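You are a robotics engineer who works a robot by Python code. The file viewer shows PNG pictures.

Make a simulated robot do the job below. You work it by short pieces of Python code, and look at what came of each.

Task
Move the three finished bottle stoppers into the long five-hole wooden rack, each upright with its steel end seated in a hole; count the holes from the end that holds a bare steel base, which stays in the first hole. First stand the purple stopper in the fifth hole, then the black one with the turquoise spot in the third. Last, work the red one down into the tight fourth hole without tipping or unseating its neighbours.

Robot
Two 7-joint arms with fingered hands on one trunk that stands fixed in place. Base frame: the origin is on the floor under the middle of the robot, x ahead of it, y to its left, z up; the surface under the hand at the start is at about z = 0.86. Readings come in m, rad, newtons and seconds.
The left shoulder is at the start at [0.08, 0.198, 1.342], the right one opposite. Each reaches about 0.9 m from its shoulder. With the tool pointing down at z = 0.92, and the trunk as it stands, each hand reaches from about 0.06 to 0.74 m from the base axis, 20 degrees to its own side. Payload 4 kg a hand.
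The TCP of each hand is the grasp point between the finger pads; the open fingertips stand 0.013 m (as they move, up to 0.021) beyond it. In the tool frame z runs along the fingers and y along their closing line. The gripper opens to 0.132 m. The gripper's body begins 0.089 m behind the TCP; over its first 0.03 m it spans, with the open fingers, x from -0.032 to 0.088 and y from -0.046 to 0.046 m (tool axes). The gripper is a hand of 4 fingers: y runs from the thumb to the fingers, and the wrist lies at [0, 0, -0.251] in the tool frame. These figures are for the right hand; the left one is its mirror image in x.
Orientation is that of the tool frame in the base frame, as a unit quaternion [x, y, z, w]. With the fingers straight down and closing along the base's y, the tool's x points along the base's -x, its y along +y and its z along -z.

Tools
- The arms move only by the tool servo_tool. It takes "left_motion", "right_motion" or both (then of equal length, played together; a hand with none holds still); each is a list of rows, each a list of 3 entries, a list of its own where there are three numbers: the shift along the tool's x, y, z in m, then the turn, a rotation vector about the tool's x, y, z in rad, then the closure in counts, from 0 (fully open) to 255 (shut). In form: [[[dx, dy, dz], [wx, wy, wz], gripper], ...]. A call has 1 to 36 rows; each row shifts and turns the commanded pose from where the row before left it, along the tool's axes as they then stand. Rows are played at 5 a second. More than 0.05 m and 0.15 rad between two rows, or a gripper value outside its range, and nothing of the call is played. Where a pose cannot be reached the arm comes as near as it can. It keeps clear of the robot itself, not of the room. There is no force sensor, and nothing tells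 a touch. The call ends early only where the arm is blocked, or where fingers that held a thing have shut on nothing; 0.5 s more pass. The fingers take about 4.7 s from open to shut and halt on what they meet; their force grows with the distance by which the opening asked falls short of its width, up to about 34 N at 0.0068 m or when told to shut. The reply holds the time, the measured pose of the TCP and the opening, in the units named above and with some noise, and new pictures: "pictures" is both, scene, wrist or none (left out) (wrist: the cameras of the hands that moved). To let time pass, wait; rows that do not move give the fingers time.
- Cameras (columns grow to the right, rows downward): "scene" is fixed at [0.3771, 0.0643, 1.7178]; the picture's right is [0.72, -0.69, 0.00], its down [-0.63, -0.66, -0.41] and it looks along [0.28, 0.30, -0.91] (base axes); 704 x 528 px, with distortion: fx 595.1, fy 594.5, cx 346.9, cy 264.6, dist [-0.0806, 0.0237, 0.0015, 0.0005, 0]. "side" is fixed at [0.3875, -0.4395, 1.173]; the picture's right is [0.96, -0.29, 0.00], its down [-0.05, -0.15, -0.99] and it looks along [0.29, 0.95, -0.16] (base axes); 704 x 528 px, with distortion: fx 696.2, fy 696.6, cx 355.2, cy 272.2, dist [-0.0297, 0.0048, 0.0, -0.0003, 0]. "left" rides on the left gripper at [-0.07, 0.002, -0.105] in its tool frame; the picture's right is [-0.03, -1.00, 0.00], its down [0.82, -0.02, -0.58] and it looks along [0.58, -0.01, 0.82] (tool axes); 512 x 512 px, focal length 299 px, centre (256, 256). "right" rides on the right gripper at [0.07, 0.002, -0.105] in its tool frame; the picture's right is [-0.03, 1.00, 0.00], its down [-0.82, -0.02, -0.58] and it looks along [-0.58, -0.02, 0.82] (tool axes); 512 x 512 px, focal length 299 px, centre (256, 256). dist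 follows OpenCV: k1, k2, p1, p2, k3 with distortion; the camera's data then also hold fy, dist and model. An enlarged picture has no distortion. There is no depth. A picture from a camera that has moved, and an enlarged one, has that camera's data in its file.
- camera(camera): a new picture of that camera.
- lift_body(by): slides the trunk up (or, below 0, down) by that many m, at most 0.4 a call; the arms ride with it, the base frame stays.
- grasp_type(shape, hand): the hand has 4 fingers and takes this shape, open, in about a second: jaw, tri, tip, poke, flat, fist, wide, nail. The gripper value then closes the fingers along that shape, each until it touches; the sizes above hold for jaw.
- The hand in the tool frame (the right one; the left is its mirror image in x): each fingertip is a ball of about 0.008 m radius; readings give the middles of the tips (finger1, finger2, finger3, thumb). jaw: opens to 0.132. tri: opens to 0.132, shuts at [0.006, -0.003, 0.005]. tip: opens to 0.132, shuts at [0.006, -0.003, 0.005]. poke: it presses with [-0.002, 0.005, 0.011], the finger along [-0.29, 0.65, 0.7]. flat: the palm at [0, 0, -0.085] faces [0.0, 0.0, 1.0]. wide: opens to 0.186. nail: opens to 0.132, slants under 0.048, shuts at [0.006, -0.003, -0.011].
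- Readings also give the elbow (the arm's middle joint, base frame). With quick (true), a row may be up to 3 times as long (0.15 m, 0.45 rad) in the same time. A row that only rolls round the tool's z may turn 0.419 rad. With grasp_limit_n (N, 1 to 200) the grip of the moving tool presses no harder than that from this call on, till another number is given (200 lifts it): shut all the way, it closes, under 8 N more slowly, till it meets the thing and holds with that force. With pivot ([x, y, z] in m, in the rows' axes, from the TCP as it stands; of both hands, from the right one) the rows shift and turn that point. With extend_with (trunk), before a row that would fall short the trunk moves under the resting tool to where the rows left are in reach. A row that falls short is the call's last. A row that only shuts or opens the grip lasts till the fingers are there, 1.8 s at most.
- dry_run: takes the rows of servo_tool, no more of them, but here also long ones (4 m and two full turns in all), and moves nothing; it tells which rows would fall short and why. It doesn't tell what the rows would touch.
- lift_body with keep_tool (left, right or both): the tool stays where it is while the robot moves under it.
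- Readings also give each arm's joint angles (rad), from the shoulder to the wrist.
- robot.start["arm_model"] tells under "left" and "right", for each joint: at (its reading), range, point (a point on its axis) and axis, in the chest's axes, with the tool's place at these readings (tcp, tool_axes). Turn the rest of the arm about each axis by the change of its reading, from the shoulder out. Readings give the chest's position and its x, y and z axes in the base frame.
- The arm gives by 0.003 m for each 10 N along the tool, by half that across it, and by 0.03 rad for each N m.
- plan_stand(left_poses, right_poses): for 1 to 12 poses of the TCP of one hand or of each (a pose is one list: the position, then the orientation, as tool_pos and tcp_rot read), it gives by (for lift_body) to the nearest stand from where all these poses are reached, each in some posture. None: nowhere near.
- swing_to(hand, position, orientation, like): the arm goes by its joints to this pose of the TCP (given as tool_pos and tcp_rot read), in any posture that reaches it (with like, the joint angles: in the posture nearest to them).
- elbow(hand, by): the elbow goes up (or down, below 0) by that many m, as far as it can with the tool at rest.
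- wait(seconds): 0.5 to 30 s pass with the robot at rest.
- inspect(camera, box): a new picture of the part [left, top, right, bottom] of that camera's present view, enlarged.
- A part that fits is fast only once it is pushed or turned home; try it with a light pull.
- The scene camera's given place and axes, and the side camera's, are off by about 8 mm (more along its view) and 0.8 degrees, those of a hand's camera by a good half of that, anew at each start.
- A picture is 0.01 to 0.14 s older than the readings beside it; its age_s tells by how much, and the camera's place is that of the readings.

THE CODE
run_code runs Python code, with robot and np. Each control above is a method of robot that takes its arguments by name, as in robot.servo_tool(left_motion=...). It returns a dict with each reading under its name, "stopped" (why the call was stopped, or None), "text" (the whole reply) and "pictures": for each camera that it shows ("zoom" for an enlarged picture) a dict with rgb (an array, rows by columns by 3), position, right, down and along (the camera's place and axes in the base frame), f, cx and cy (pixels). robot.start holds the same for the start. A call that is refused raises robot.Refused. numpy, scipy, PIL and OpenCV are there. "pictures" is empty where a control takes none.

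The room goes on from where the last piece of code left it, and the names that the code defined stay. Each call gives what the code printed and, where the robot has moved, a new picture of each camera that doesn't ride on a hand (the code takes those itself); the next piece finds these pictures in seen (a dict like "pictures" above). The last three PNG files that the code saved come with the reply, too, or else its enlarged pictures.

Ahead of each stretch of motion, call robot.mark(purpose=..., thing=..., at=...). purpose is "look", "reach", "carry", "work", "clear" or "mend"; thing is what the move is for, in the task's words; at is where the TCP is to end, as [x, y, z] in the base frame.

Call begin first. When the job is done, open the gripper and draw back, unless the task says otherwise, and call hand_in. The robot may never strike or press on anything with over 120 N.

Request:
begin()

```text
The code runs in /workdir/runs/start0.
time_s: 0.0
left_tool_pos: [0.4271, 0.4721, 1.0722]
left_tcp_rot: [0.0, 1.0, 0.0, -0.001]
left_gripper_width: 0.1321
left_shape: jaw
left_fingertips: [[-0.018, 0.0738, 0.0056], [0.018, 0.0735, 0.0053], [0.0183, -0.0744, 0.0056], [-0.0182, -0.074, 0.005]]
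left_joint angles: [0.668, -0.082, 1.672, 0.475, 1.297, -2.862, 2.199]
left_elbow: [0.1982, 0.2933, 1.2112]
right_tool_pos: [0.6359, 0.0182, 1.0743]
right_tcp_rot: [0.0, 1.0, -0.001, 0.0]
right_gripper_width: 0.1319
right_shape: jaw
right_fingertips: [[0.0178, 0.0737, 0.0059], [-0.0186, 0.0741, 0.005], [-0.0183, -0.0739, 0.0046], [0.0175, -0.0735, 0.0062]]
right_joint angles: [-0.372, 0.958, 0.229, 0.874, 1.855, 2.85, 0.656]
right_elbow: [0.3655, -0.0856, 1.2142]
trunk travel left (down, up): [-0.751, 0.089]
chest position: [0.004, 0.0023, 1.3415]
chest axes: [[1.0, 0.0, -0.0029], [0.0, 1.0, -0.0014], [0.0029, 0.0014, 1.0]]
at 0 s; pictures: scene, side
```

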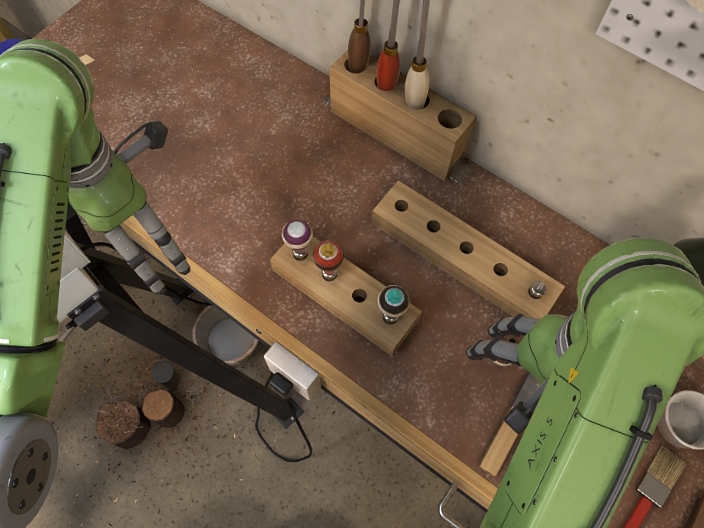

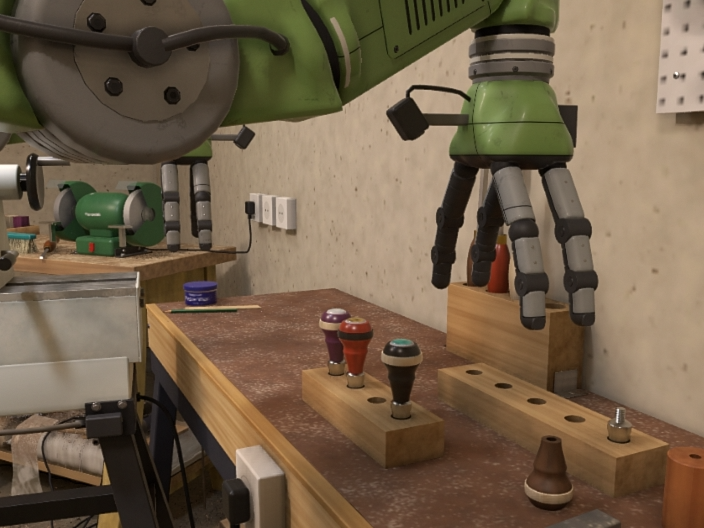

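```python
import numpy as np, cv2
from PIL import Image
print(robot.start.keys())
print(robot.start['arm_model'])
for k,v in robot.start['pictures'].items():
    print(k,{a:b for a,b in v.items() if a!='rgb'})
def save(p,n): Image.fromarray(p['rgb']).save(n)
z1=robot.inspect(camera='scene',box=[260,200,440,360])['pictures']['zoom']; save(z1,'z1.png')
z2=robot.inspect(camera='scene',box=[360,170,580,335])['pictures']['zoom']; save(z2,'z2.png')
z3=robot.inspect(camera='side',box=[290,295,470,475])['pictures']['zoom']; save(z3,'z3.png')
for v in (z1,z2,z3): print(v['rgb'].shape,{a:b for a,b in v.items() if a!='rgb'})
```

```text
dict_keys(['stopped', 'text', 'time_s', 'left_tool_pos', 'left_tcp_rot', 'left_gripper_width', 'left_shape', 'left_fingertips', 'left_joint angles', 'left_elbow', 'right_tool_pos', 'right_tcp_rot', 'right_gripper_width', 'right_shape', 'right_fingertips', 'right_joint angles', 'right_elbow', 'trunk travel left (down, up)', 'chest position', 'chest axes', 'pictures', 'arm_model'])
{'left': {'at': [0.66881, -0.08255, 1.6715, 0.4756, 1.2973, -2.86234, 2.19894], 'range': [[-1.8675, 1.8675], [-1.15192, 2.16421], [-0.45379, 1.65806], [0.03491, 2.56563], [-2.86234, 2.86234], [-2.86234, 2.86234], [-3.00197, 3.00197]], 'point': [[0.0759, 0.1955, 0.1007], [0.0762, 0.1956, 0.0006], [0.0658, 0.1873, -0.1668], [0.1969, 0.2909, -0.1272], [0.2777, 0.3548, -0.1123], [0.4208, 0.4679, -0.0134], [0.4212, 0.4682, -0.0834]], 'axis': [[-0.0029, -0.0014, 1.0], [0.62, -0.7846, 0.0007], [0.62, -0.7846, 0.0007], [0.62, -0.7846, 0.0007], [-0.6895, -0.5452, -0.4767], [-0.512, -0.7023, 0.4946], [-0.0061, -0.0035, 1.0]], 'slides': [False, False, False, False, False, False, False], 'tcp': [0.4223, 0.4688, -0.2647], 'tool_axes': [[-1.0, 0.0002, -0.0061], [0.0002, 1.0, 0.0035], [0.0061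, 0.0035, -1.0]]}, 'right': {'at': [-0.37123, 0.95784, 0.22864, 0.87371, 1.85563, 2.85047, 0.65624], 'range': [[-1.8675, 1.8675], [-1.15192, 2.16421], [-0.45379, 1.65806], [0.03491, 2.56563], [-2.86234, 2.86234], [-2.86234, 2.86234], [-3.00197, 3.00197]], 'point': [[0.0759, -0.1996, 0.1001], [0.0762, -0.1994, 0.0001], [0.2045, -0.1495, -0.0961], [0.3622, -0.0881, -0.1251], [0.4583, -0.0507, -0.1107], [0.6286, 0.0156, -0.0126], [0.629, 0.0157, -0.0826]], 'axis': [[0.0029, 0.0014, -1.0], [0.3627, -0.9319, -0.0003], [0.3627, -0.9319, -0.0003], [0.3627, -0.9319, -0.0003], [0.8212, 0.3194, 0.4729], [0.6886, 0.5293, -0.4956], [0.005, 0.0021, -1.0]], 'slides': [False, False, False, False, False, False, False], 'tcp': [0.6299, 0.0161, -0.2639], 'tool_axes': [[-1.0, 0.0001, -0.005], [0.0001, 1.0, 0.0021], [0.005, 0.0021, -1.0]]}}
scene {'position': array([0.3771, 0.0643, 1.7178]), 'right': array([ 0.7233, -0.6905,  0.    ]), 'down': array([-0.6295, -0.6594, -0.411 ]), 'along': array([ 0.2838,  0.2973, -0.9117]), 'f': 595.1, 'cx': 346.9, 'cy': 264.6, 'fy': 594.5, 'dist': array([-0.0806,  0.0237,  0.0015,  0.0005,  0.    ]), 'model': 'radial', 'age_s': 0.074}
right {'position': array([0.5669, 0.0211, 1.1786]), 'right': array([ 2.660e-02,  9.997e-01, -3.000e-04]), 'down': array([ 0.8163, -0.0216,  0.5772]), 'along': array([ 0.577 , -0.0156, -0.8166]), 'f': 299.4, 'cx': 256.0, 'cy': 256.0, 'age_s': 0.075}
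left {'position': array([0.497 , 0.4725, 1.1776]), 'right': array([ 0.0244, -0.9997, -0.0017]), 'down': array([-0.8163, -0.0209,  0.5774]), 'along': array([-0.5772, -0.0127, -0.8165]), 'f': 299.4, 'cx': 256.0, 'cy': 256.0, 'age_s': 0.094}
side {'position': array([ 0.3875, -0.4395,  1.173 ]), 'right': array([ 0.9568, -0.2906,  0.    ]), 'down': array([-0.0454, -0.1496, -0.9877]), 'along': array([ 0.287 ,  0.9451, -0.1564]), 'f': 696.2, 'cx': 355.2, 'cy': 272.2, 'fy': 696.6, 'dist': array([-0.0297,  0.0048,  0.    , -0.0003,  0.    ]), 'model': 'radial', 'age_s': 0.087}
(525, 704, 3) {'position': array([0.3771, 0.0643, 1.7178]), 'right': array([ 0.7233, -0.6905,  0.    ]), 'down': array([-0.6295, -0.6594, -0.411 ]), 'along': array([ 0.2838,  0.2973, -0.9117]), 'f': 1943.8, 'cx': 341.7, 'cy': 211.9, 'age_s': 0.074}
(525, 704, 3) {'position': array([0.3771, 0.0643, 1.7178]), 'right': array([ 0.7233, -0.6905,  0.    ]), 'down': array([-0.6295, -0.6594, -0.411 ]), 'along': array([ 0.2838,  0.2973, -0.9117]), 'f': 1865.8, 'cx': -39.1, 'cy': 301.5, 'age_s': 0.074}
(525, 704, 3) {'position': array([ 0.3875, -0.4395,  1.173 ]), 'right': array([ 0.9568, -0.2906,  0.    ]), 'down': array([-0.0454, -0.1496, -0.9877]), 'along': array([ 0.287 ,  0.9451, -0.1564]), 'f': 2023.8, 'cx': 279.4, 'cy': -66.4, 'age_s': 0.087}
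at 0 s; pictures: z1.png, z2.png, z3.png
```

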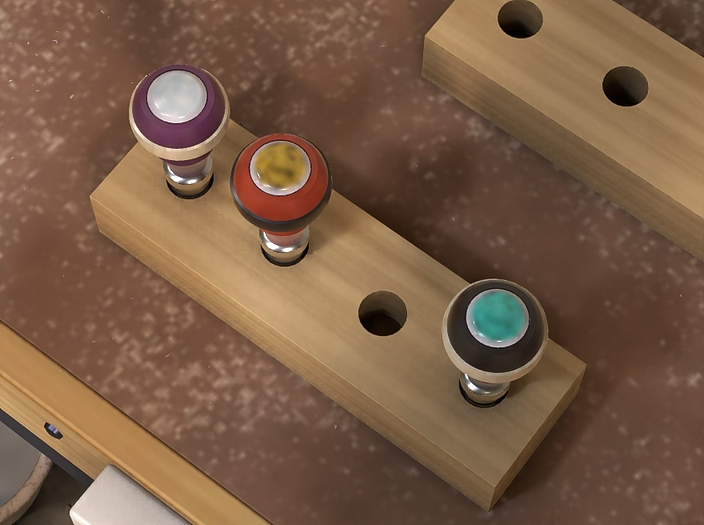

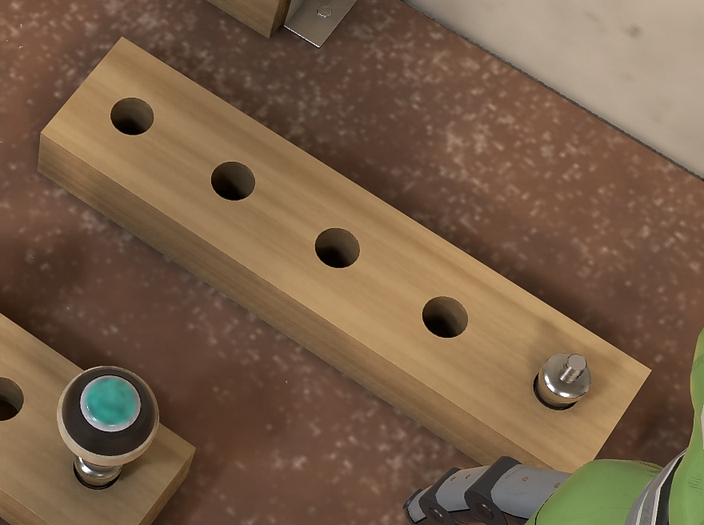

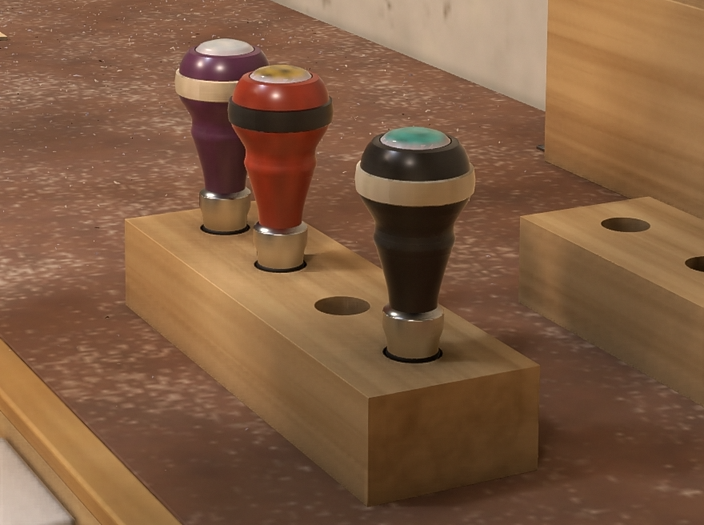

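```python
z4=robot.inspect(camera='side',box=[425,340,685,520])['pictures']['zoom']; save(z4,'z4.png')
r0=robot.camera(camera='right')['pictures']['right']; save(r0,'r0.png')
l0=robot.camera(camera='left')['pictures']['left']; save(l0,'l0.png')
for v in (z4,r0): print(v['rgb'].shape,{a:b for a,b in v.items() if a!='rgb'})
```

```text
(525, 704, 3) {'position': array([ 0.3875, -0.4395,  1.173 ]), 'right': array([ 0.9568, -0.2906,  0.    ]), 'down': array([-0.0454, -0.1496, -0.9877]), 'along': array([ 0.287 ,  0.9451, -0.1564]), 'f': 1860.7, 'cx': -186.9, 'cy': -162.7, 'age_s': 0.087}
(512, 512, 3) {'position': array([0.5669, 0.0211, 1.1786]), 'right': array([ 2.660e-02,  9.997e-01, -3.000e-04]), 'down': array([ 0.8163, -0.0216,  0.5772]), 'along': array([ 0.577 , -0.0156, -0.8166]), 'f': 299.4, 'cx': 256.0, 'cy': 256.0, 'age_s': 0.075}
at 0 s; pictures: z4.png, r0.png, l0.png
```

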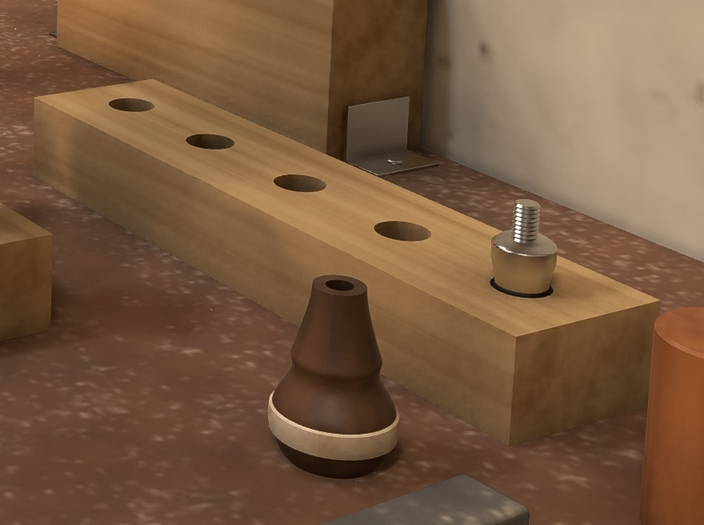

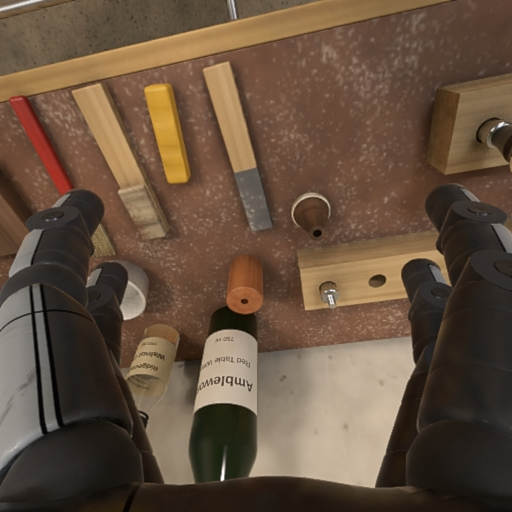

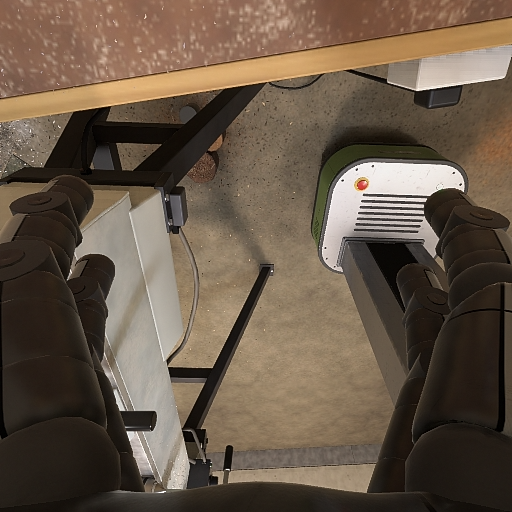

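```python
from scipy.spatial.transform import Rotation as Rot
from scipy.optimize import least_squares
def Rcam(p): 
    M=np.array([p['right'],p['down'],p['along']]).T
    u,s,vt=np.linalg.svd(M); return u@vt
def ray(p,uv):
    fy=p.get('fy',p['f'])
    if 'dist' in p:
        K=np.array([[p['f'],0,p['cx']],[0,fy,p['cy']],[0,0,1]])
        x,y=cv2.undistortPoints(np.array([[uv]],float),K,np.array(p['dist']))[0,0]
    else: x,y=(uv[0]-p['cx'])/p['f'],(uv[1]-p['cy'])/fy
    d=Rcam(p)@np.array([x,y,1]); return np.array(p['position']),d/np.linalg.norm(d)
def proj(p,X):
    c=Rcam(p).T@(np.array(X)-p['position']); fy=p.get('fy',p['f'])
    if 'dist' in p:
        K=np.array([[p['f'],0,p['cx']],[0,fy,p['cy']],[0,0,1]])
        return cv2.projectPoints(c[None],np.zeros(3),np.zeros(3),K,np.array(p['dist']))[0][0,0]
    return np.array([p['f']*c[0]/c[2]+p['cx'],fy*c[1]/c[2]+p['cy']])
def tri(*obs):
    A=np.zeros((3,3));b=np.zeros(3);rs=[ray(p,uv) for p,uv in obs]
    for o,d in rs:
        P=np.eye(3)-np.outer(d,d);A+=P;b+=P@o
    X=np.linalg.solve(A,b)
    return X,[np.linalg.norm((np.eye(3)-np.outer(d,d))@(X-o)) for o,d in rs]
def onz(p,uv,z):
    o,d=ray(p,uv); return o+d*(z-o[2])/d[2]
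np.set_printoptions(precision=4,suppress=True)
pts={'purple':((z1,(177,95)),(z3,(224,45))),'red':((z1,(280,166)),(z3,(281,72))),'black':((z1,(498,316)),(z3,(416,135))),
'emptyS':((z1,(382.5,313.5)),(z3,(342,305.5))),
'h5':((z2,(132,116)),(z4,(131.5,104.5))),'h4':((z2,(233,181)),(z4,(210.5,141.5))),'h3':((z2,(337.5,247.5)),(z4,(300,183))),'h2':((z2,(445,316.5)),(z4,(402.5,231))),
'basetop':((z2,(575,361)),(z4,(527,203))),
'Lc1':((z2,(41,133)),(z4,(34,97))),'Lc2':((z2,(123,37)),(z4,(153,78))),'Lc3':((z2,(652,371)),(z4,(661,299))),
'Sc1':((z1,(90,196)),(z3,(125,219))),'Sc3':((z1,(587,364)),(z3,(540,365))),'Sc4':((z1,(494,487)),(z3,(369,398))),'Sc4b':((z1,(489,511)),(z3,(368,505)))}
for k,v in pts.items(): print(k,*tri(*v))
z5=robot.inspect(camera='side',box=[415,215,615,345])['pictures']['zoom']; save(z5,'z5.png')
z6=robot.inspect(camera='scene',box=[450,295,570,385])['pictures']['zoom']; save(z6,'z6.png')
z7=robot.inspect(camera='scene',box=[90,200,220,305])['pictures']['zoom']; save(z7,'z7.png')
def tips(r,h):
    R=Rot.from_quat(r[h+'_tcp_rot']); return np.array(r[h+'_tool_pos'])+R.apply(r[h+'_fingertips'])
for z,h in((z5,'right'),(z6,'right'),(z7,'left')):
    print([proj(z,t) for t in tips(robot.start,h)], z['f'])
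```

```text
purple [0.6028 0.3887 0.9868] [np.float64(0.010962023020483897), np.float64(0.010962023020483954)]
red [0.6119 0.3341 0.9861] [np.float64(0.010988956818028434), np.float64(0.010988956818028547)]
black [0.6294 0.2237 0.9858] [np.float64(0.010536722838027783), np.float64(0.010536722838027862)]
emptyS [0.6199 0.2786 0.9047] [np.float64(0.010897049457927813), np.float64(0.010897049457927849)]
h5 [0.7733 0.3414 0.9046] [np.float64(0.010486872369326865), np.float64(0.010486872369326806)]
h4 [0.7827 0.2812 0.9043] [np.float64(0.010202429120970065), np.float64(0.010202429120970477)]
h3 [0.7922 0.2211 0.9043] [np.float64(0.009763211084036704), np.float64(0.009763211084036723)]
h2 [0.8014 0.1611 0.9041] [np.float64(0.009382231977717249), np.float64(0.009382231977717039)]
basetop [0.8111 0.1017 0.9352] [np.float64(0.009214563962199126), np.float64(0.009214563962199275)]
Lc1 [0.7335 0.3662 0.9048] [np.float64(0.010562731518080123), np.float64(0.010562731518080348)]
Lc2 [0.8029 0.3768 0.9052] [np.float64(0.010370332373231268), np.float64(0.010370332373231166)]
Lc3 [0.8491 0.075  0.9051] [np.float64(0.00877990365721864), np.float64(0.00877990365721836)]
Sc1 [0.5632 0.4137 0.9055] [np.float64(0.01137514397997841), np.float64(0.011375143979978486)]
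Sc3 [0.6683 0.1982 0.9044] [np.float64(0.010329677596000172), np.float64(0.010329677596000343)]
Sc4 [0.5989 0.1876 0.9044] [np.float64(0.010977211976954176), np.float64(0.010977211976954351)]
Sc4b [0.5991 0.1875 0.8655] [np.float64(0.01067116852451181), np.float64(0.010671168524511762)]
[array([ 66.6397, 291.0222]), array([203.663 , 279.3739]), array([559.112 , 407.8752]), array([387.954 , 428.8196])] 2435.4
[array([199.7577, 320.5808]), array([319.562 , 195.0893]), array([933.1409, 746.241 ]), array([811.2218, 884.0848])] 3412.6
[array([210.9178, -34.7586]), array([93.9763, 49.1662]), array([442.8958, 439.6428]), array([562.3403, 341.6587])] 2923.5
at 0 s; pictures: z5.png, z6.png, z7.png
```

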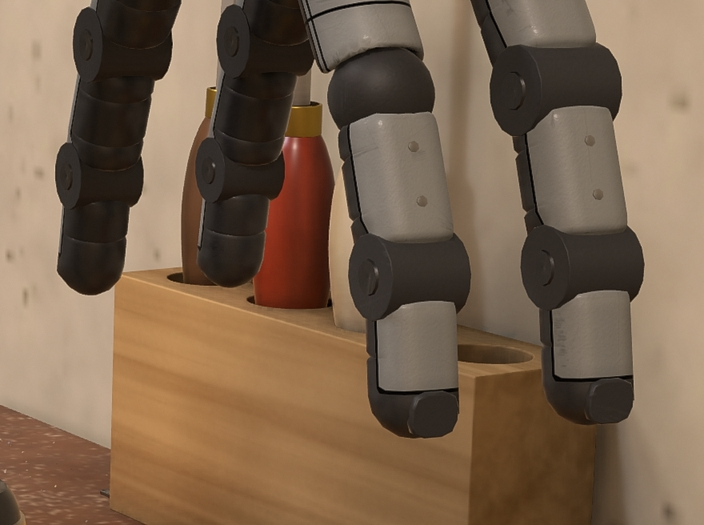

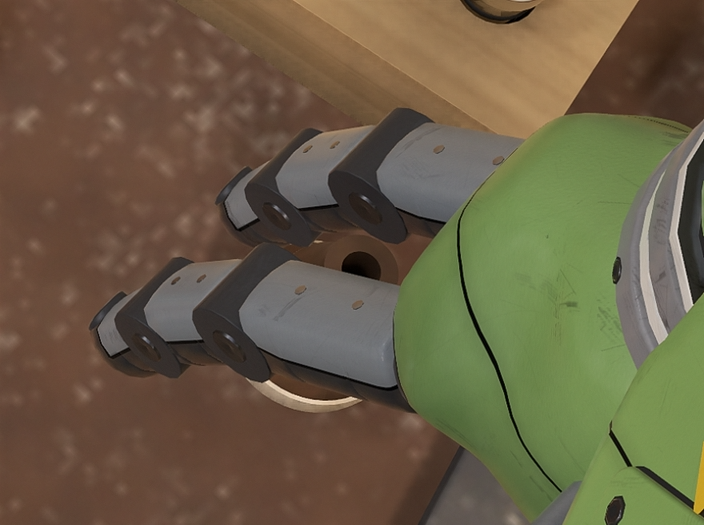

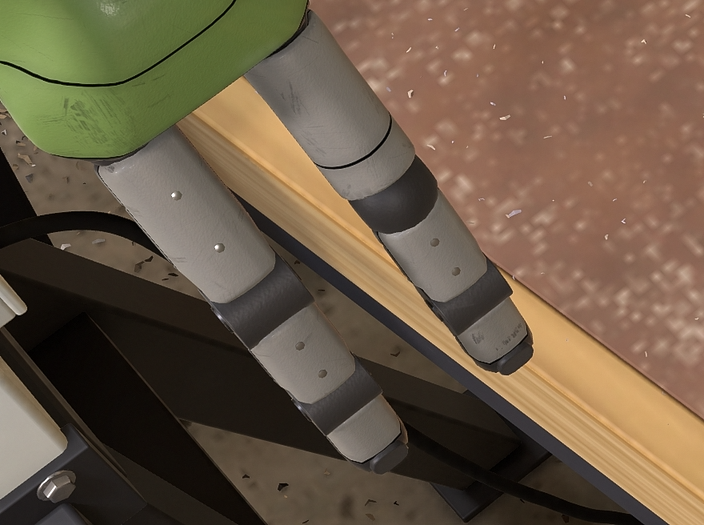

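```python
def zoom(cam,box,n=None):
    r=robot.inspect(camera=cam,box=box); p=r['pictures']['zoom']; p['cam']=cam
    if n: save(p,n)
    return p
for p in (z1,z2,z6,z7): p['cam']='scene'
for p in (z3,z4,z5): p['cam']='side'
r0['cam']='right'; l0['cam']='left'
z8=zoom('side',[342,333,462,423],'z8.png')
z9=zoom('right',[280,180,440,330],'z9.png')
z10=zoom('side',[130,175,247,263],'z10.png')
print([proj(z10,t) for t in tips(robot.start,'left')], z10['f'],z8['f'],z9['f'])
r=robot.camera(camera='side'); print(r.keys())
```

```text
[array([352.974 , 386.6177]), array([192.8734, 390.1542]), array([211.9554, 471.688 ]), array([401.3286, 461.8673])] 4136.2 4047.4 958.1
dict_keys(['stopped', 'text', 'taken', 'pictures'])
at 0 s; pictures: z8.png, z9.png, z10.png
```

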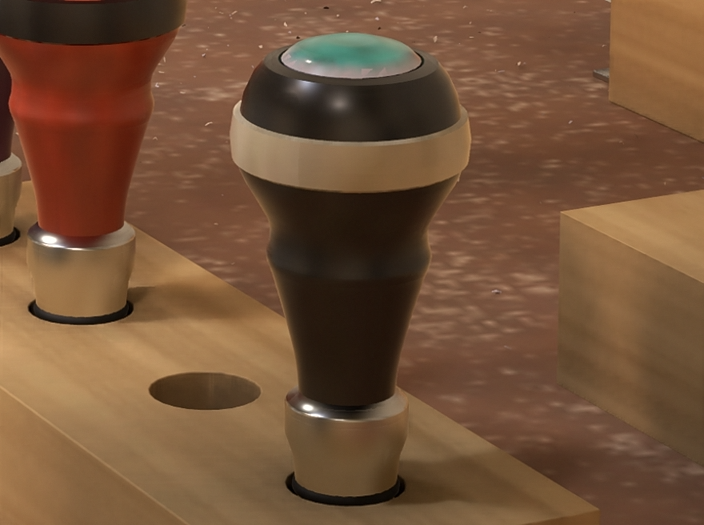

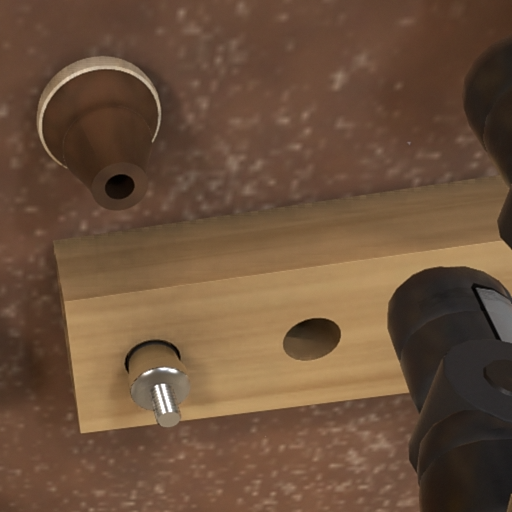

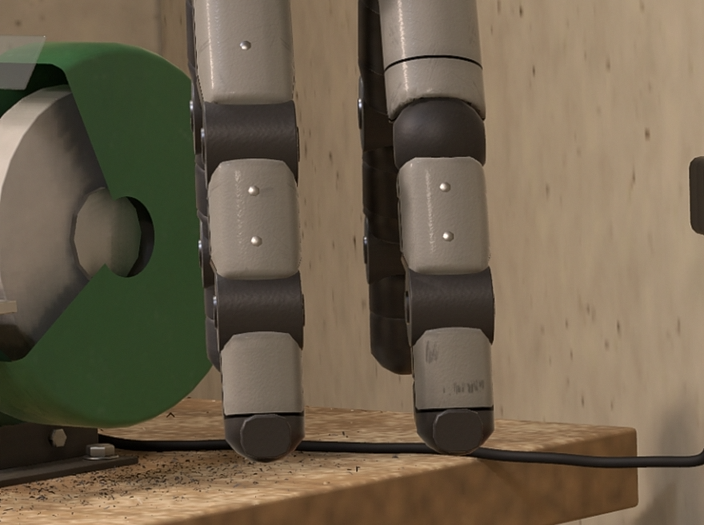

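```python
NOM={'right':np.array([[0.018,0.074,0.0054],[-0.018,0.074,0.0054],[-0.018,-0.074,0.0054],[0.018,-0.074,0.0054]])}
NOM['left']=NOM['right']*[-1,1,1]
def pose(r,h): return np.array(r[h+'_tool_pos']),Rot.from_quat(r[h+'_tcp_rot'])
def ntips(r,h):
    p,R=pose(r,h); return p+R.apply(NOM[h])
TR=ntips(robot.start,'right');TL=ntips(robot.start,'left')
OBS=[]  # (pic, uv, name or point, sigma px)
def ob(p,uv,X,s=1.0): OBS.append((p,np.array(uv,float),X,s))
for k,v in pts.items():
    for p,uv in v: ob(p,uv,k,3 if k in('purple','red','black','basetop') else 1)
for uv,X in zip([(90,262),(231,255),(587,382),(413,393)],TR): ob(z5,uv,X,4)
for uv,X in zip([(133,337),(257,208)],TR): ob(z6,uv,X,7)
for uv,X in zip([(372,438),(498,340)],TL[2:]): ob(z7,uv,X,7)
for uv,X in zip([(404,341),(264,421),(454.5,415)],TL[[0,2,3]]): ob(z10,uv,X,4)
ob(z9,(312,339),'h2');ob(z9,(168,418),'basetop',2);ob(z9,(80,433),'Lc3');ob(z9,(64,301),'Lc4');ob(z9,(54,241),'Lc4b',1.5);ob(z9,(120,186.5),'brown')
ob(z4,(516,337),'Lc4');ob(z4,(510,445),'Lc4b',1.5);ob(z4,(339.5,285),'brown');ob(z6,(362,270),'brown',3)
ob(z4,(34,176),'Lc1b',2);ob(z2,(38,171),'Lc1b',2);ob(z3,(126,304),'Sc1b',2);ob(z1,(99,231),'Sc1b',2);ob(z3,(537,467),'Sc3b',2)
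ob(r0,(436,88),'Sc4b',1.5);ob(r0,(428,162),'Sc3b',1.5);ob(r0,(445,174.5),'Sc3',1);ob(r0,(459,93),'Sc4',1)
CAMS=['scene','side','right','left']
def corr(p,c):
    q=dict(p);R=Rcam(p);R2=R@Rot.from_rotvec(c[3:]).as_matrix()
    q['position']=np.array(p['position'])+R@c[:3];q['right'],q['down'],q['along']=R2.T;return q
FREE={'purple':[.6,.39,.986],'red':[.61,.33,.986],'black':[.63,.22,.986],'basetop':[.81,.1,.935],'brown':[.7,.09,.92]}
def model(x):
    cams={c:x[6*i:6*i+6] for i,c in enumerate(CAMS)}
    zt,hh,lx,ly,la,lp,ll,lw,sx,sy,sa,sp,sl,sw,hs=x[24:39]
    P={}
    def rk(cx,cy,a):
        u=np.array([-np.sin(a),np.cos(a),0]);v=np.array([np.cos(a),np.sin(a),0])
        return lambda s,t,z: np.array([cx,cy,z])+s*u+t*v
    L=rk(lx,ly,la);S=rk(sx,sy,sa)
    for i in range(1,6):P['h%d'%i]=L((i-3)*lp,0,zt+hh)
    for i in range(1,5):P['s%d'%i]=S((i-2.5)*sp,0,zt+hs)
    P['emptyS']=P['s2']
    for n,F,l,w,h in(('L',L,ll,lw,hh),('S',S,sl,sw,hs)):
        for j,(a,b) in enumerate([(1,-1),(1,1),(-1,1),(-1,-1)]):
            P['%sc%d'%(n,j+1)]=F(a*l/2,b*w/2,zt+h);P['%sc%db'%(n,j+1)]=F(a*l/2,b*w/2,zt)
    for i,k in enumerate(FREE):P[k]=x[39+3*i:42+3*i]
    return cams,P
def resid(x):
    cams,P=model(x);r=[]
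    for p,uv,X,s in OBS:
        r+=list((proj(corr(p,cams[p['cam']]),P[X] if isinstance(X,str) else X)-uv)/s)
    for c in CAMS:
        k=1 if c in('scene','side') else .55
        r+=list(cams[c]/(k*np.array([.006,.006,.01,.01,.01,.01])))
    return np.array(r)
def BA(show=True):
    global CC,PP,XX
    x0=np.r_[np.zeros(24),.86,.04,.79,.22,.15,.06,.3,.07,.615,.3,.15,.055,.23,.07,.04,np.ravel(list(FREE.values()))]
    s=least_squares(resid,x0,x_scale=.01,loss='soft_l1');XX=s.x;CC,PP=model(s.x)
    sd=np.sqrt(np.diag(np.linalg.inv(s.jac.T@s.jac)))
    if show:
        print('cost',s.cost);print(CC);print(s.x[24:39]);print(sd[24:39])
        for k in PP:
            if k[0] in 'hs' or k in FREE: print(k,PP[k])
        for i,o in enumerate(OBS):
            e=s.fun[2*i:2*i+2]
            if np.abs(e).max()>1.3: print(o[0]['cam'],o[2],e*o[3])
BA()
```

```text
cost 15.212465966522483
{'scene': array([ 0.0153, -0.0002,  0.0104,  0.0007, -0.0025, -0.0062]), 'side': array([-0.0023,  0.0032, -0.0039, -0.0067, -0.0081, -0.0032]), 'right': array([-0.0034, -0.001 , -0.0033, -0.0025, -0.0017, -0.0108]), 'left': array([-0.,  0., -0.,  0., -0., -0.])}
[0.8595 0.0395 0.7936 0.219  0.1662 0.0603 0.303  0.0703 0.6168 0.3016
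 0.1671 0.0551 0.2274 0.07   0.0392]
[0.0011 0.0004 0.0013 0.0016 0.0028 0.0003 0.0012 0.0005 0.0008 0.0015
 0.003  0.001  0.0009 0.0004 0.0004]
h1 [0.8135 0.1    0.899 ]
h2 [0.8036 0.1595 0.899 ]
h3 [0.7936 0.219  0.899 ]
h4 [0.7836 0.2785 0.899 ]
h5 [0.7736 0.338  0.899 ]
s1 [0.6305 0.2202 0.8987]
s2 [0.6214 0.2745 0.8987]
s3 [0.6122 0.3287 0.8987]
s4 [0.6031 0.383  0.8987]
purple [0.603  0.3833 0.9805]
red [0.6124 0.3291 0.9803]
black [0.6308 0.2198 0.9807]
basetop [0.8136 0.1002 0.9305]
brown [0.7213 0.0748 0.9207]
side Lc3 [-0.2984  1.4815]
at 0 s; pictures: none, as the robot has not moved
```

```python
def C(p): return corr(p,CC[p['cam']])
def onaxis(p,uv,xy):
    o,d=ray(C(p),uv); t=((np.array(xy[:2])-o[:2])@d[:2])/(d[:2]@d[:2]); X=o+t*d
    return round(float(np.linalg.norm(X[:2]-xy[:2])),4),round(float(X[2]),4)
for n,uv in dict(inlayL=(280,55),inlayR=(424,59),topL=(263,62),topR=(440,68),bandtopL=(234,107),bandtopR=(468,113),bandmidL=(231,135),bandmidR=(471,140),bandbotL=(233,157),bandbotR=(468,163),waistL=(271,232),waistR=(428,236),beadL=(267,254),beadR=(431,258),neckL=(299,392),neckR=(396,394),steelL=(285,402),steelR=(410,406),steel2L=(285,425),steel3L=(294,478),steel3R=(398,480),ringL=(286,484),ringR=(406,487)).items():
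    print(n,onaxis(z8,uv,PP['s1']))
print('hole',onaxis(z8,(149,391),PP['s2']),onaxis(z8,(261,391),PP['s2']))
for nm,k,a,b in (('purple','s4',(175,82),None),('red','s3',(228,111),(333,111)),('black','s1',(355,180),(476,180))):
    print(nm,onaxis(z3,a,PP[k]),b and onaxis(z3,b,PP[k]))
AM=robot.start['arm_model'];CH=np.array(robot.start['chest position']);CA=np.array(robot.start['chest axes']).T
def fk(h,q,ch=None):
    m=AM[h];p=np.array(m['tcp']);R=Rot.from_matrix(np.array(m['tool_axes']).T)
    for i in range(6,-1,-1):
        a=np.array(m['axis'][i]);r=Rot.from_rotvec(a/np.linalg.norm(a)*(q[i]-m['at'][i]));o=np.array(m['point'][i]);p=o+r.apply(p-o);R=r*R
    return (CH if ch is None else ch)+CA@p,Rot.from_matrix(CA)*R
def ik(h,p,R,q0=None):
    m=AM[h];lo,hi=np.array(m['range']).T;q0=np.clip(m['at'] if q0 is None else q0,lo+1e-3,hi-1e-3)
    def f(q):
        a,b=fk(h,q);return np.r_[(a-p)*1000,(b*R.inv()).as_rotvec()*300,(q-q0)*.05]
    s=least_squares(f,q0,bounds=(lo,hi));return s.x,np.linalg.norm(s.fun[:6])
def ori(tilt,sgn,yaw=0.1665):
    v=np.array([np.cos(yaw),np.sin(yaw),0]);up=np.array([0,0,1.]);a=np.radians(tilt)
    z=v*np.sin(a)-up*np.cos(a);y=sgn*(v*np.cos(a)+up*np.sin(a));return Rot.from_matrix(np.array([np.cross(y,z),y,z]).T)
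print(fk('left',robot.start['left_joint angles'])[0])
for sgn in(1,-1):
  for tilt in(18,22,26,30):
    q=None
    for k,z in(('s4',.963),('h5',.963),('h3',1.01),('h3',.963)):
        q,e=ik('left',np.r_[PP[k][:2],z],ori(tilt,sgn),q);print(sgn,tilt,k,z,q.round(2),round(e,1))
```

```text
inlayL (0.0127, 0.9793)
inlayR (0.0131, 0.9791)
topL (0.0158, 0.978)
topR (0.016, 0.9776)
bandtopL (0.0209, 0.9696)
bandtopR (0.0211, 0.9694)
bandmidL (0.0214, 0.9644)
bandmidR (0.0218, 0.9644)
bandbotL (0.021, 0.9603)
bandbotR (0.0213, 0.9601)
waistL (0.014, 0.9463)
waistR (0.0143, 0.9462)
beadL (0.0147, 0.9421)
beadR (0.0149, 0.9421)
neckL (0.0086, 0.916)
neckR (0.009, 0.9161)
steelL (0.0112, 0.9141)
steelR (0.0116, 0.9139)
steel2L (0.0111, 0.9097)
steel3L (0.0094, 0.8996)
steel3R (0.0096, 0.8997)
ringL (0.0108, 0.8984)
ringR (0.0111, 0.8984)
hole (0.011, 0.8985) (0.0109, 0.8988)
purple (0.0216, 0.9644) None
red (0.0216, 0.9641) (0.0213, 0.9642)
black (0.0215, 0.9636) (0.022, 0.9646)
[0.4259 0.4705 1.0752]
1 18 s4 0.963 [ 0.37  0.09  0.99  0.85  0.72 -1.99  0.47] 0.0
1 18 h5 0.963 [ 0.2   1.23 -0.05  0.34  0.42 -1.43  0.37] 0.0
1 18 h3 1.01 [ 0.01  1.26  0.03  0.31  0.4  -1.53  0.61] 0.0
1 18 h3 0.963 [ 0.01  1.35 -0.21  0.33  0.33 -1.36  0.55] 4.2
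1 22 s4 0.963 [ 0.38  0.01  1.02  0.91  0.69 -1.9   0.42] 0.0
1 22 h5 0.963 [ 0.2   0.96  0.25  0.41  0.44 -1.46  0.38] 0.0
1 22 h3 1.01 [ 0.01  1.01  0.3   0.38  0.4  -1.56  0.62] 0.0
1 22 h3 0.963 [ 0.01  1.05  0.16  0.36  0.34 -1.41  0.57] 0.0
1 26 s4 0.963 [ 0.38 -0.06  1.04  0.96  0.66 -1.81  0.37] 0.0
1 26 h5 0.963 [ 0.21  0.8   0.39  0.47  0.43 -1.43  0.37] 0.0
1 26 h3 1.01 [ 0.    0.85  0.44  0.44  0.38 -1.54  0.62] 0.0
1 26 h3 0.963 [ 0.    0.87  0.33  0.43  0.32 -1.4   0.57] 0.0
1 30 s4 0.963 [ 0.39 -0.13  1.06  1.02  0.64 -1.72  0.32] 0.0
1 30 h5 0.963 [ 0.21  0.68  0.48  0.53  0.42 -1.39  0.35] 0.0
1 30 h3 1.01 [ 0.    0.73  0.54  0.5   0.35 -1.49  0.6 ] 0.0
1 30 h3 0.963 [ 0.    0.74  0.44  0.49  0.29 -1.36  0.57] 0.0
-1 18 s4 0.963 [ 0.49 -0.12  1.66  0.03  0.65 -1.39  3.  ] 74.0
-1 18 h5 0.963 [ 0.29  1.63 -0.45  0.03  0.51 -0.98  3.  ] 65.3
-1 18 h3 1.01 [ 0.16  1.67 -0.45  0.03  0.59 -0.98  3.  ] 110.4
-1 18 h3 0.963 [ 0.15  1.6  -0.45  0.03  0.56 -0.89  3.  ] 100.3
-1 22 s4 0.963 [ 0.49 -0.13  1.66  0.03  0.64 -1.34  3.  ] 62.6
-1 22 h5 0.963 [ 0.29  1.62 -0.45  0.03  0.5  -0.92  3.  ] 56.3
-1 22 h3 1.01 [ 0.15  1.67 -0.45  0.03  0.58 -0.93  3.  ] 102.6
-1 22 h3 0.963 [ 0.14  1.6  -0.45  0.03  0.55 -0.84  3.  ] 91.8
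-1 26 s4 0.963 [ 0.48 -0.14  1.66  0.03  0.63 -1.29  3.  ] 52.8
-1 26 h5 0.963 [ 0.28  1.62 -0.45  0.03  0.48 -0.86  3.  ] 49.7
-1 26 h3 1.01 [ 0.14  1.66 -0.45  0.03  0.56 -0.87  3.  ] 96.4
-1 26 h3 0.963 [ 0.13  1.59 -0.45  0.03  0.53 -0.78  3.  ] 84.9
-1 30 s4 0.963 [ 0.48 -0.19  1.66  0.09  0.63 -1.24  3.  ] 45.6
-1 30 h5 0.963 [ 0.27  1.61 -0.45  0.03  0.46 -0.8   3.  ] 46.5
-1 30 h3 1.01 [ 0.14  1.65 -0.45  0.03  0.54 -0.81  3.  ] 91.9
-1 30 h3 0.963 [ 0.12  1.58 -0.45  0.03  0.5  -0.71  3.  ] 79.7
at 0 s; pictures: none, as the robot has not moved
```

```python
from scipy.spatial.transform import Slerp
RG=ori(22,1);ZT=RG.apply([0,0,1]);UP=np.array([0,0,1.]);YAW=.1665
U=np.array([-np.sin(YAW),np.cos(YAW),0]);V=np.array([np.cos(YAW),np.sin(YAW),0])
cmd={'p':np.array(robot.start['left_tool_pos']),'R':Rot.from_quat(robot.start['left_tcp_rot']),'g':0}
def rows_for(poses):
    p,R=cmd['p'],cmd['R'];rows=[]
    for p2,R2,g in poses:
        rows.append([R.inv().apply(p2-p).tolist(),(R.inv()*R2).as_rotvec().tolist(),float(g)]);p,R=p2,R2
    return rows
def ease(t): return t*t*(3-2*t)
def line(p2,R2=None,g=None,n=5,frm=None,e=ease):
    p,R,g0=frm or (cmd['p'],cmd['R'],cmd['g']);R2=R if R2 is None else R2;g=g0 if g is None else g
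    w=(R.inv()*R2).as_rotvec()
    return [(p+(np.array(p2)-p)*e(i/n),R*Rot.from_rotvec(w*e(i/n)),round(g0+(g-g0)*i/n)) for i in range(1,n+1)]
LOG=[]
def play(poses,**k):
    global last
    r=robot.servo_tool(left_motion=rows_for(poses),**k);last=r;LOG.append(r)
    cmd['p'],cmd['R'],cmd['g']=poses[-1];report(r);return r
def report(r):
    p,R=pose(r,'left')
    print('t',r['time_s'],'stopped',r['stopped'],'pos',p,'err mm',((p-cmd['p'])*1000).round(1),'rot err deg',np.degrees((R*cmd['R'].inv()).as_rotvec()).round(2),'w',r['left_gripper_width'])
    print(' tips',r['left_fingertips'],'q',r['left_joint angles'],'chest',r['chest position'])
ZB=.9645
G4=np.r_[PP['s4'][:2],ZB]
pre=G4-0.055*ZT
P=line(pre,RG,125,n=15)
print(robot.dry_run(left_motion=rows_for(P))['text'])
print(robot.dry_run(left_motion=rows_for([(pre,RG,125),(np.r_[PP['h5'][:2],ZB],RG,125),(np.r_[PP['s1'][:2],1.02],RG,125),(np.r_[PP['s1'][:2],ZB],RG,125),(np.r_[PP['h3'][:2],1.02],RG,125),(np.r_[PP['h3'][:2],ZB-.005],RG,125)]))['text'])
robot.mark(purpose='reach',thing='purple stopper',at=G4.tolist())
r=play(P,pictures='wrist');print(r['text'])
l1=r['pictures']['left'];l1['cam']='left';save(l1,'l1.png')
```

```text
every row is in reach
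left fingertips at the last pose, as now bent (base frame): [[0.655, 0.372, 1.041], [0.649, 0.407, 1.041], [0.514, 0.385, 0.985], [0.52, 0.349, 0.985]]
every row is in reach
left fingertips at the last pose, as now bent (base frame): [[0.866, 0.211, 0.985], [0.86, 0.247, 0.985], [0.725, 0.224, 0.929], [0.731, 0.189, 0.929]]
t 3.5 stopped None pos [0.5835 0.3791 1.0163] err mm [ 0.7 -0.5  0.8] rot err deg [ 0.24 -0.31  0.  ] w 0.0665
 tips [[-0.018, 0.0413, 0.0055], [0.0182, 0.0407, 0.0054], [0.0179, -0.0412, 0.0049], [-0.0173, -0.0406, 0.0048]] q [0.382, 0.014, 0.993, 1.147, 0.864, -2.208, 0.597] chest [0.0044, 0.0013, 1.3397]
time_s: 3.5
left_tool_pos: [0.5835, 0.3791, 1.0163]
left_tcp_rot: [0.634, 0.749, 0.149, 0.124]
left_gripper_width: 0.0665
left_shape: jaw
left_fingertips: [[-0.018, 0.0413, 0.0055], [0.0182, 0.0407, 0.0054], [0.0179, -0.0412, 0.0049], [-0.0173, -0.0406, 0.0048]]
left_joint angles: [0.382, 0.014, 0.993, 1.147, 0.864, -2.208, 0.597]
left_elbow: [0.2348, 0.2597, 1.1122]
right_tool_pos: [0.636, 0.0182, 1.0739]
right_tcp_rot: [0.0, 1.0, -0.002, -0.001]
right_gripper_width: 0.1319
right_shape: jaw
right_fingertips: [[0.0178, 0.0737, 0.0059], [-0.0186, 0.0741, 0.005], [-0.0183, -0.0739, 0.0046], [0.0175, -0.0735, 0.0062]]
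right_joint angles: [-0.372, 0.958, 0.236, 0.867, 1.848, 2.857, 0.651]
right_elbow: [0.3655, -0.0856, 1.2142]
left joints allow a turn about the tool's z of: [3.84, -2.618]
trunk travel left (down, up): [-0.751, 0.089]
chest position: [0.0044, 0.0013, 1.3397]
chest axes: [[1.0, 0.0, -0.0031], [0.0, 1.0, -0.0012], [0.0031, 0.0012, 1.0]]
at 4 s; pictures: scene, side, l1.png
```

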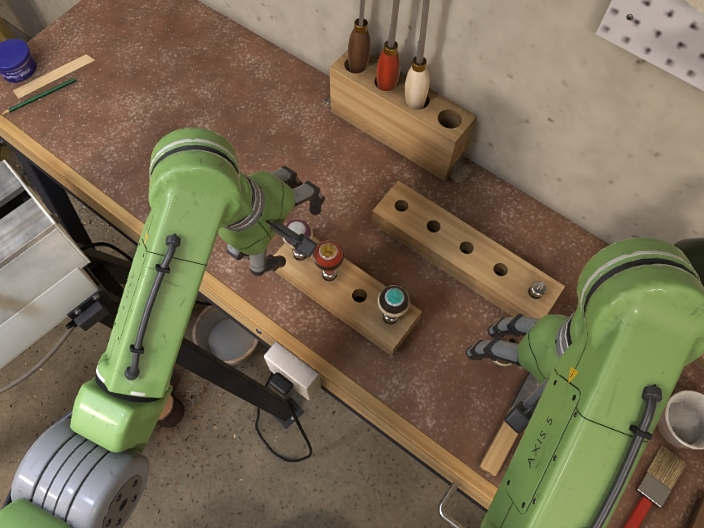

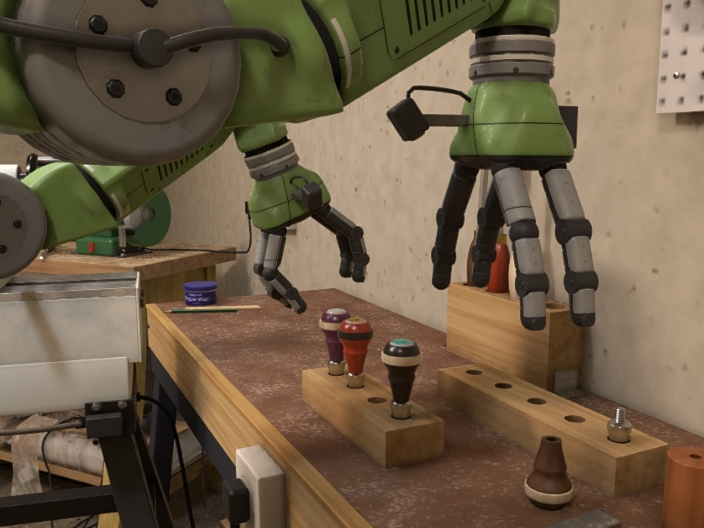

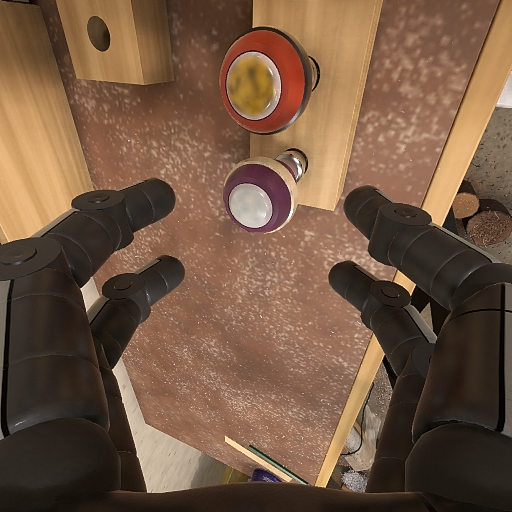

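```python
r_pre=last
z11=zoom('side',[240,225,390,338],'z11.png')
z12=zoom('left',[130,130,390,320],'z12.png')
z13=zoom('scene',[220,160,380,280],'z13.png')
def stips(r):
    t=np.array(r['left_fingertips']);y=np.abs(t[:,1]).mean();z=t[:,2].mean()
    p,R=pose(r,'left');return p+R.apply([[-.018,y,z],[.018,y,z],[.018,-y,z],[-.018,-y,z]])
T1=stips(r_pre)
for z in(z11,z12,z13):
    print([proj(C(z),t).round(1) for t in T1],z['f'],[round(.008*z['f']/np.dot(t-z['position'],z['along']),1) for t in T1],proj(C(z),PP['purple']))
print([ (k,proj(C(l1),PP[k]).round(1)) for k in('purple','red','h5','Lc1','Lc2','Lc1b','Sc1','Sc1b')])
print(l1['position'],z12['position'],l1['along'],z12['along'])
```

```text
[array([548.6, 232.6]), array([491. , 212.5]), array([234., 347.]), array([283.6, 373. ])] 3230.7 [np.float64(30.3), np.float64(29.2), np.float64(30.1), np.float64(31.3)] [451.1877 396.7567]
[array([ 42.4, 205.4]), array([ 69.2, 346.8]), array([415. , 353.6]), array([448.6, 214.8])] 589.6 [np.float64(39.9), np.float64(33.9), np.float64(33.6), np.float64(39.5)] [227.1655 217.5359]
[array([416.3, 218. ]), array([323.9, 155.6]), array([175.5, 377.9]), array([265.8, 442.5])] 2584.0 [np.float64(26.1), np.float64(25.9), np.float64(25.7), np.float64(26.0)] [337.8102 302.8041]
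[('purple', array([245.4, 205.5])), ('red', array([245.4,  86.6])), ('h5', array([94.9, 34. ])), ('Lc1', array([140.8,  84. ])), ('Lc2', array([73.7, 78.4])), ('Lc1b', array([170.9,  79.9])), ('Sc1', array([330.8, 208.1])), ('Sc1b', array([339.5, 189.6]))]
[0.5568 0.3044 1.113 ] [0.5568 0.3044 1.113 ] [ 0.1965  0.6201 -0.7595] [ 0.1965  0.6201 -0.7595]
at 4 s; pictures: z11.png, z12.png, z13.png
```

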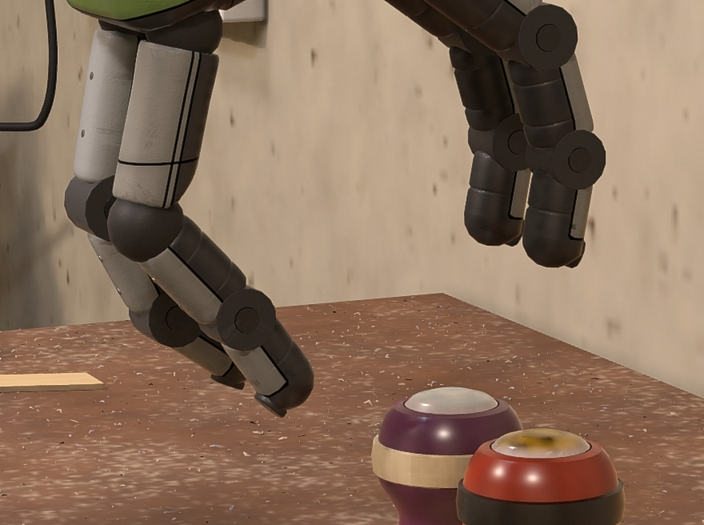

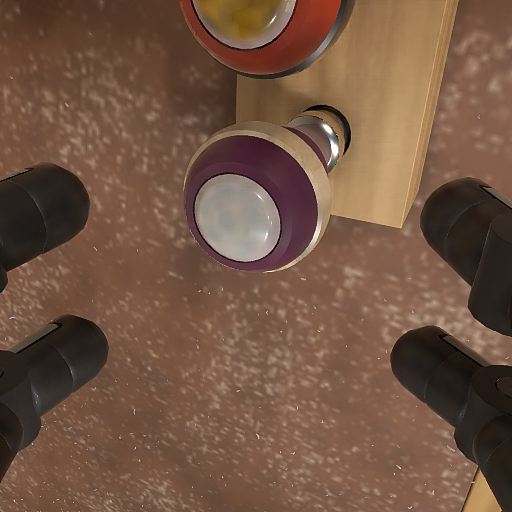

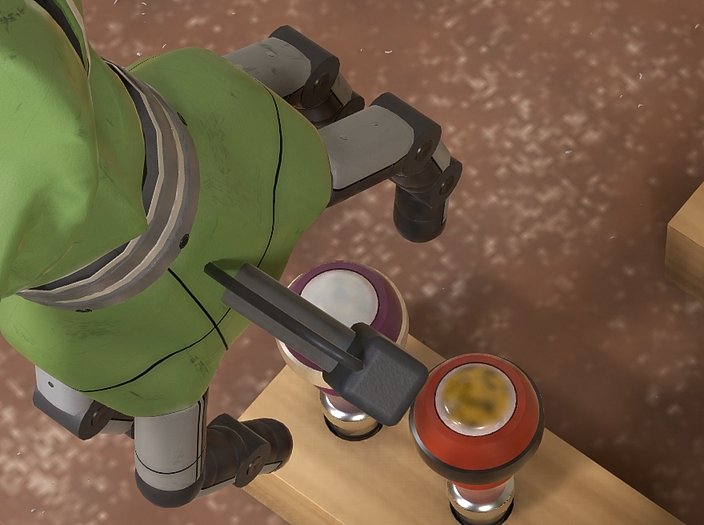

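```python
SHOTS={'pre':r_pre}   # left-hand poses, each with a small error of its own
OB2=[]
def ob2(shot,p,uv,X,s=1.): OB2.append((shot,p,np.array(uv,float),X,s))
for uv,i in zip([(552.3,236.7),(494.2,216.8),(283,378)],(0,1,3)): ob2('pre',z11,uv,T1[i],2.5)
for uv,i in zip([(47,203),(72,349),(425.5,359),(462,217)],range(4)): ob2('pre',z12,uv,T1[i],3)
for uv,i in zip([(419.5,216),(266,443)],(0,3)): ob2('pre',z13,uv,T1[i],2.5)
ob2('pre',z12,(236.5,217.5),'purple',2);ob2('pre',z12,(401,228),'Sc1',1.5);ob2('pre',l1,(252.5,86),'red',1.5);ob2('pre',l1,(98.5,34),'h5',.8)
ob2('pre',l1,(144,84.5),'Lc1',1);ob2('pre',l1,(77,78.5),'Lc2',1);ob2('pre',l1,(174,81),'Lc1b',1)
ob(z13,(475.5,398.5),'red',2);ob(z8,(352,57),'black',2)
for i,o in enumerate(OBS):
    if o[0] is z3 and isinstance(o[2],str) and o[2] in('purple','red','black'): OBS[i]=(o[0],o[1]+[0,3],o[2],2)
def shift(X,shot,d):
    p=np.array(SHOTS[shot]['left_tool_pos']);return p+d[:3]+Rot.from_rotvec(d[3:]).apply(np.array(X)-p)
def camshot(p,c,shot,d):
    q=corr(p,c)
    if p['cam']=='left':
        q['position']=shift(q['position'],shot,d)
        for k in('right','down','along'):q[k]=Rot.from_rotvec(d[3:]).apply(q[k])
    return q
NB=len(XX)
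def resid2(x):
    r=list(resid(x[:NB]));cams,P=model(x[:NB]);D={k:x[NB+6*i:NB+6*i+6] for i,k in enumerate(SHOTS)}
    for sh,p,uv,X,s in OB2:
        r+=list((proj(camshot(p,cams[p['cam']],sh,D[sh]),P[X] if isinstance(X,str) else shift(X,sh,D[sh]))-uv)/s)
    for k in D:r+=list(D[k]/np.array([.0006]*3+[.003]*3))
    return np.array(r)
def BA2():
    global CC,PP,XX,DD
    s=least_squares(resid2,np.r_[XX,np.zeros(6*len(SHOTS))],x_scale=.01,loss='soft_l1',max_nfev=25);XX=s.x[:NB];CC,PP=model(XX)
    DD={k:s.x[NB+6*i:NB+6*i+6] for i,k in enumerate(SHOTS)}
    print('cost',s.cost,CC,XX[24:39],DD)
    for k in PP:
        if k[0] in 'hs' or k in FREE: print(k,PP[k])
    n=2*len(OBS)+24
    for i,o in enumerate(OB2):
        e=s.fun[n+2*i:n+2*i+2]
        if np.abs(e).max()>1.3: print(o[0],o[1]['cam'],o[3],e*o[4])
    for i,o in enumerate(OBS):
        e=s.fun[2*i:2*i+2]
        if np.abs(e).max()>1.5: print(o[0]['cam'],o[2],e*o[3])
BA2()
```

```text
cost 20.72646468876787 {'scene': array([ 0.0161,  0.0012,  0.0118,  0.0023, -0.004 , -0.0075]), 'side': array([-0.0009,  0.0035, -0.002 , -0.006 , -0.0102, -0.003 ]), 'right': array([-0.0026, -0.0008, -0.003 , -0.0024, -0.0009, -0.012 ]), 'left': array([-0.0015,  0.0001,  0.0022,  0.0044, -0.001 , -0.0085])} [0.8602 0.0394 0.793  0.2197 0.1674 0.0602 0.3025 0.07   0.6166 0.3019
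 0.1681 0.055  0.2271 0.0698 0.0391] {'pre': array([ 0.0002, -0.0002, -0.0005, -0.0009, -0.0005, -0.0001])}
h1 [0.8131 0.1009 0.8995]
h2 [0.803  0.1603 0.8995]
h3 [0.793  0.2197 0.8995]
h4 [0.783  0.2791 0.8995]
h5 [0.7729 0.3385 0.8995]
s1 [0.6304 0.2205 0.8993]
s2 [0.6212 0.2747 0.8993]
s3 [0.612  0.329  0.8993]
s4 [0.6028 0.3833 0.8993]
purple [0.6026 0.3829 0.9798]
red [0.6121 0.329  0.9795]
black [0.6307 0.2204 0.9796]
basetop [0.8131 0.1011 0.931 ]
brown [0.7212 0.0757 0.9211]
at 4 s; pictures: none, as the robot has not moved
```

```python
ZG=.9662
def tcp_for(k,dz=0): return np.r_[PP[k][:2],ZG+dz]-.005*ZT
G4=tcp_for('s4')-np.array([.0006,-.0003,.0004])
robot.mark(purpose='reach',thing='purple stopper',at=G4.tolist())
P=line(G4,RG,150,n=6)
P+=[(G4,RG,255)]
r=play(P,grasp_limit_n=18,pictures='wrist');l2=r['pictures']['left'];l2['cam']='left';save(l2,'l2.png')
r_g1=r
z14=zoom('side',[275,295,395,385],'z14.png')
```

```text
t 7.0 stopped None pos [0.6006 0.3827 0.9722] err mm [ 0.3 -0.5  1.8] rot err deg [ 0.14 -0.26  0.07] w 0.0233
 tips [[-0.0177, 0.0176, 0.0035], [0.0181, 0.0187, 0.0049], [0.0177, -0.0181, 0.0043], [-0.0196, -0.016, 0.0036]] q [0.379, 0.068, 0.862, 1.112, 0.761, -2.035, 0.492] chest [0.004, 0.0009, 1.3397]
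at 7 s; pictures: scene, side, l2.png, z14.png
```

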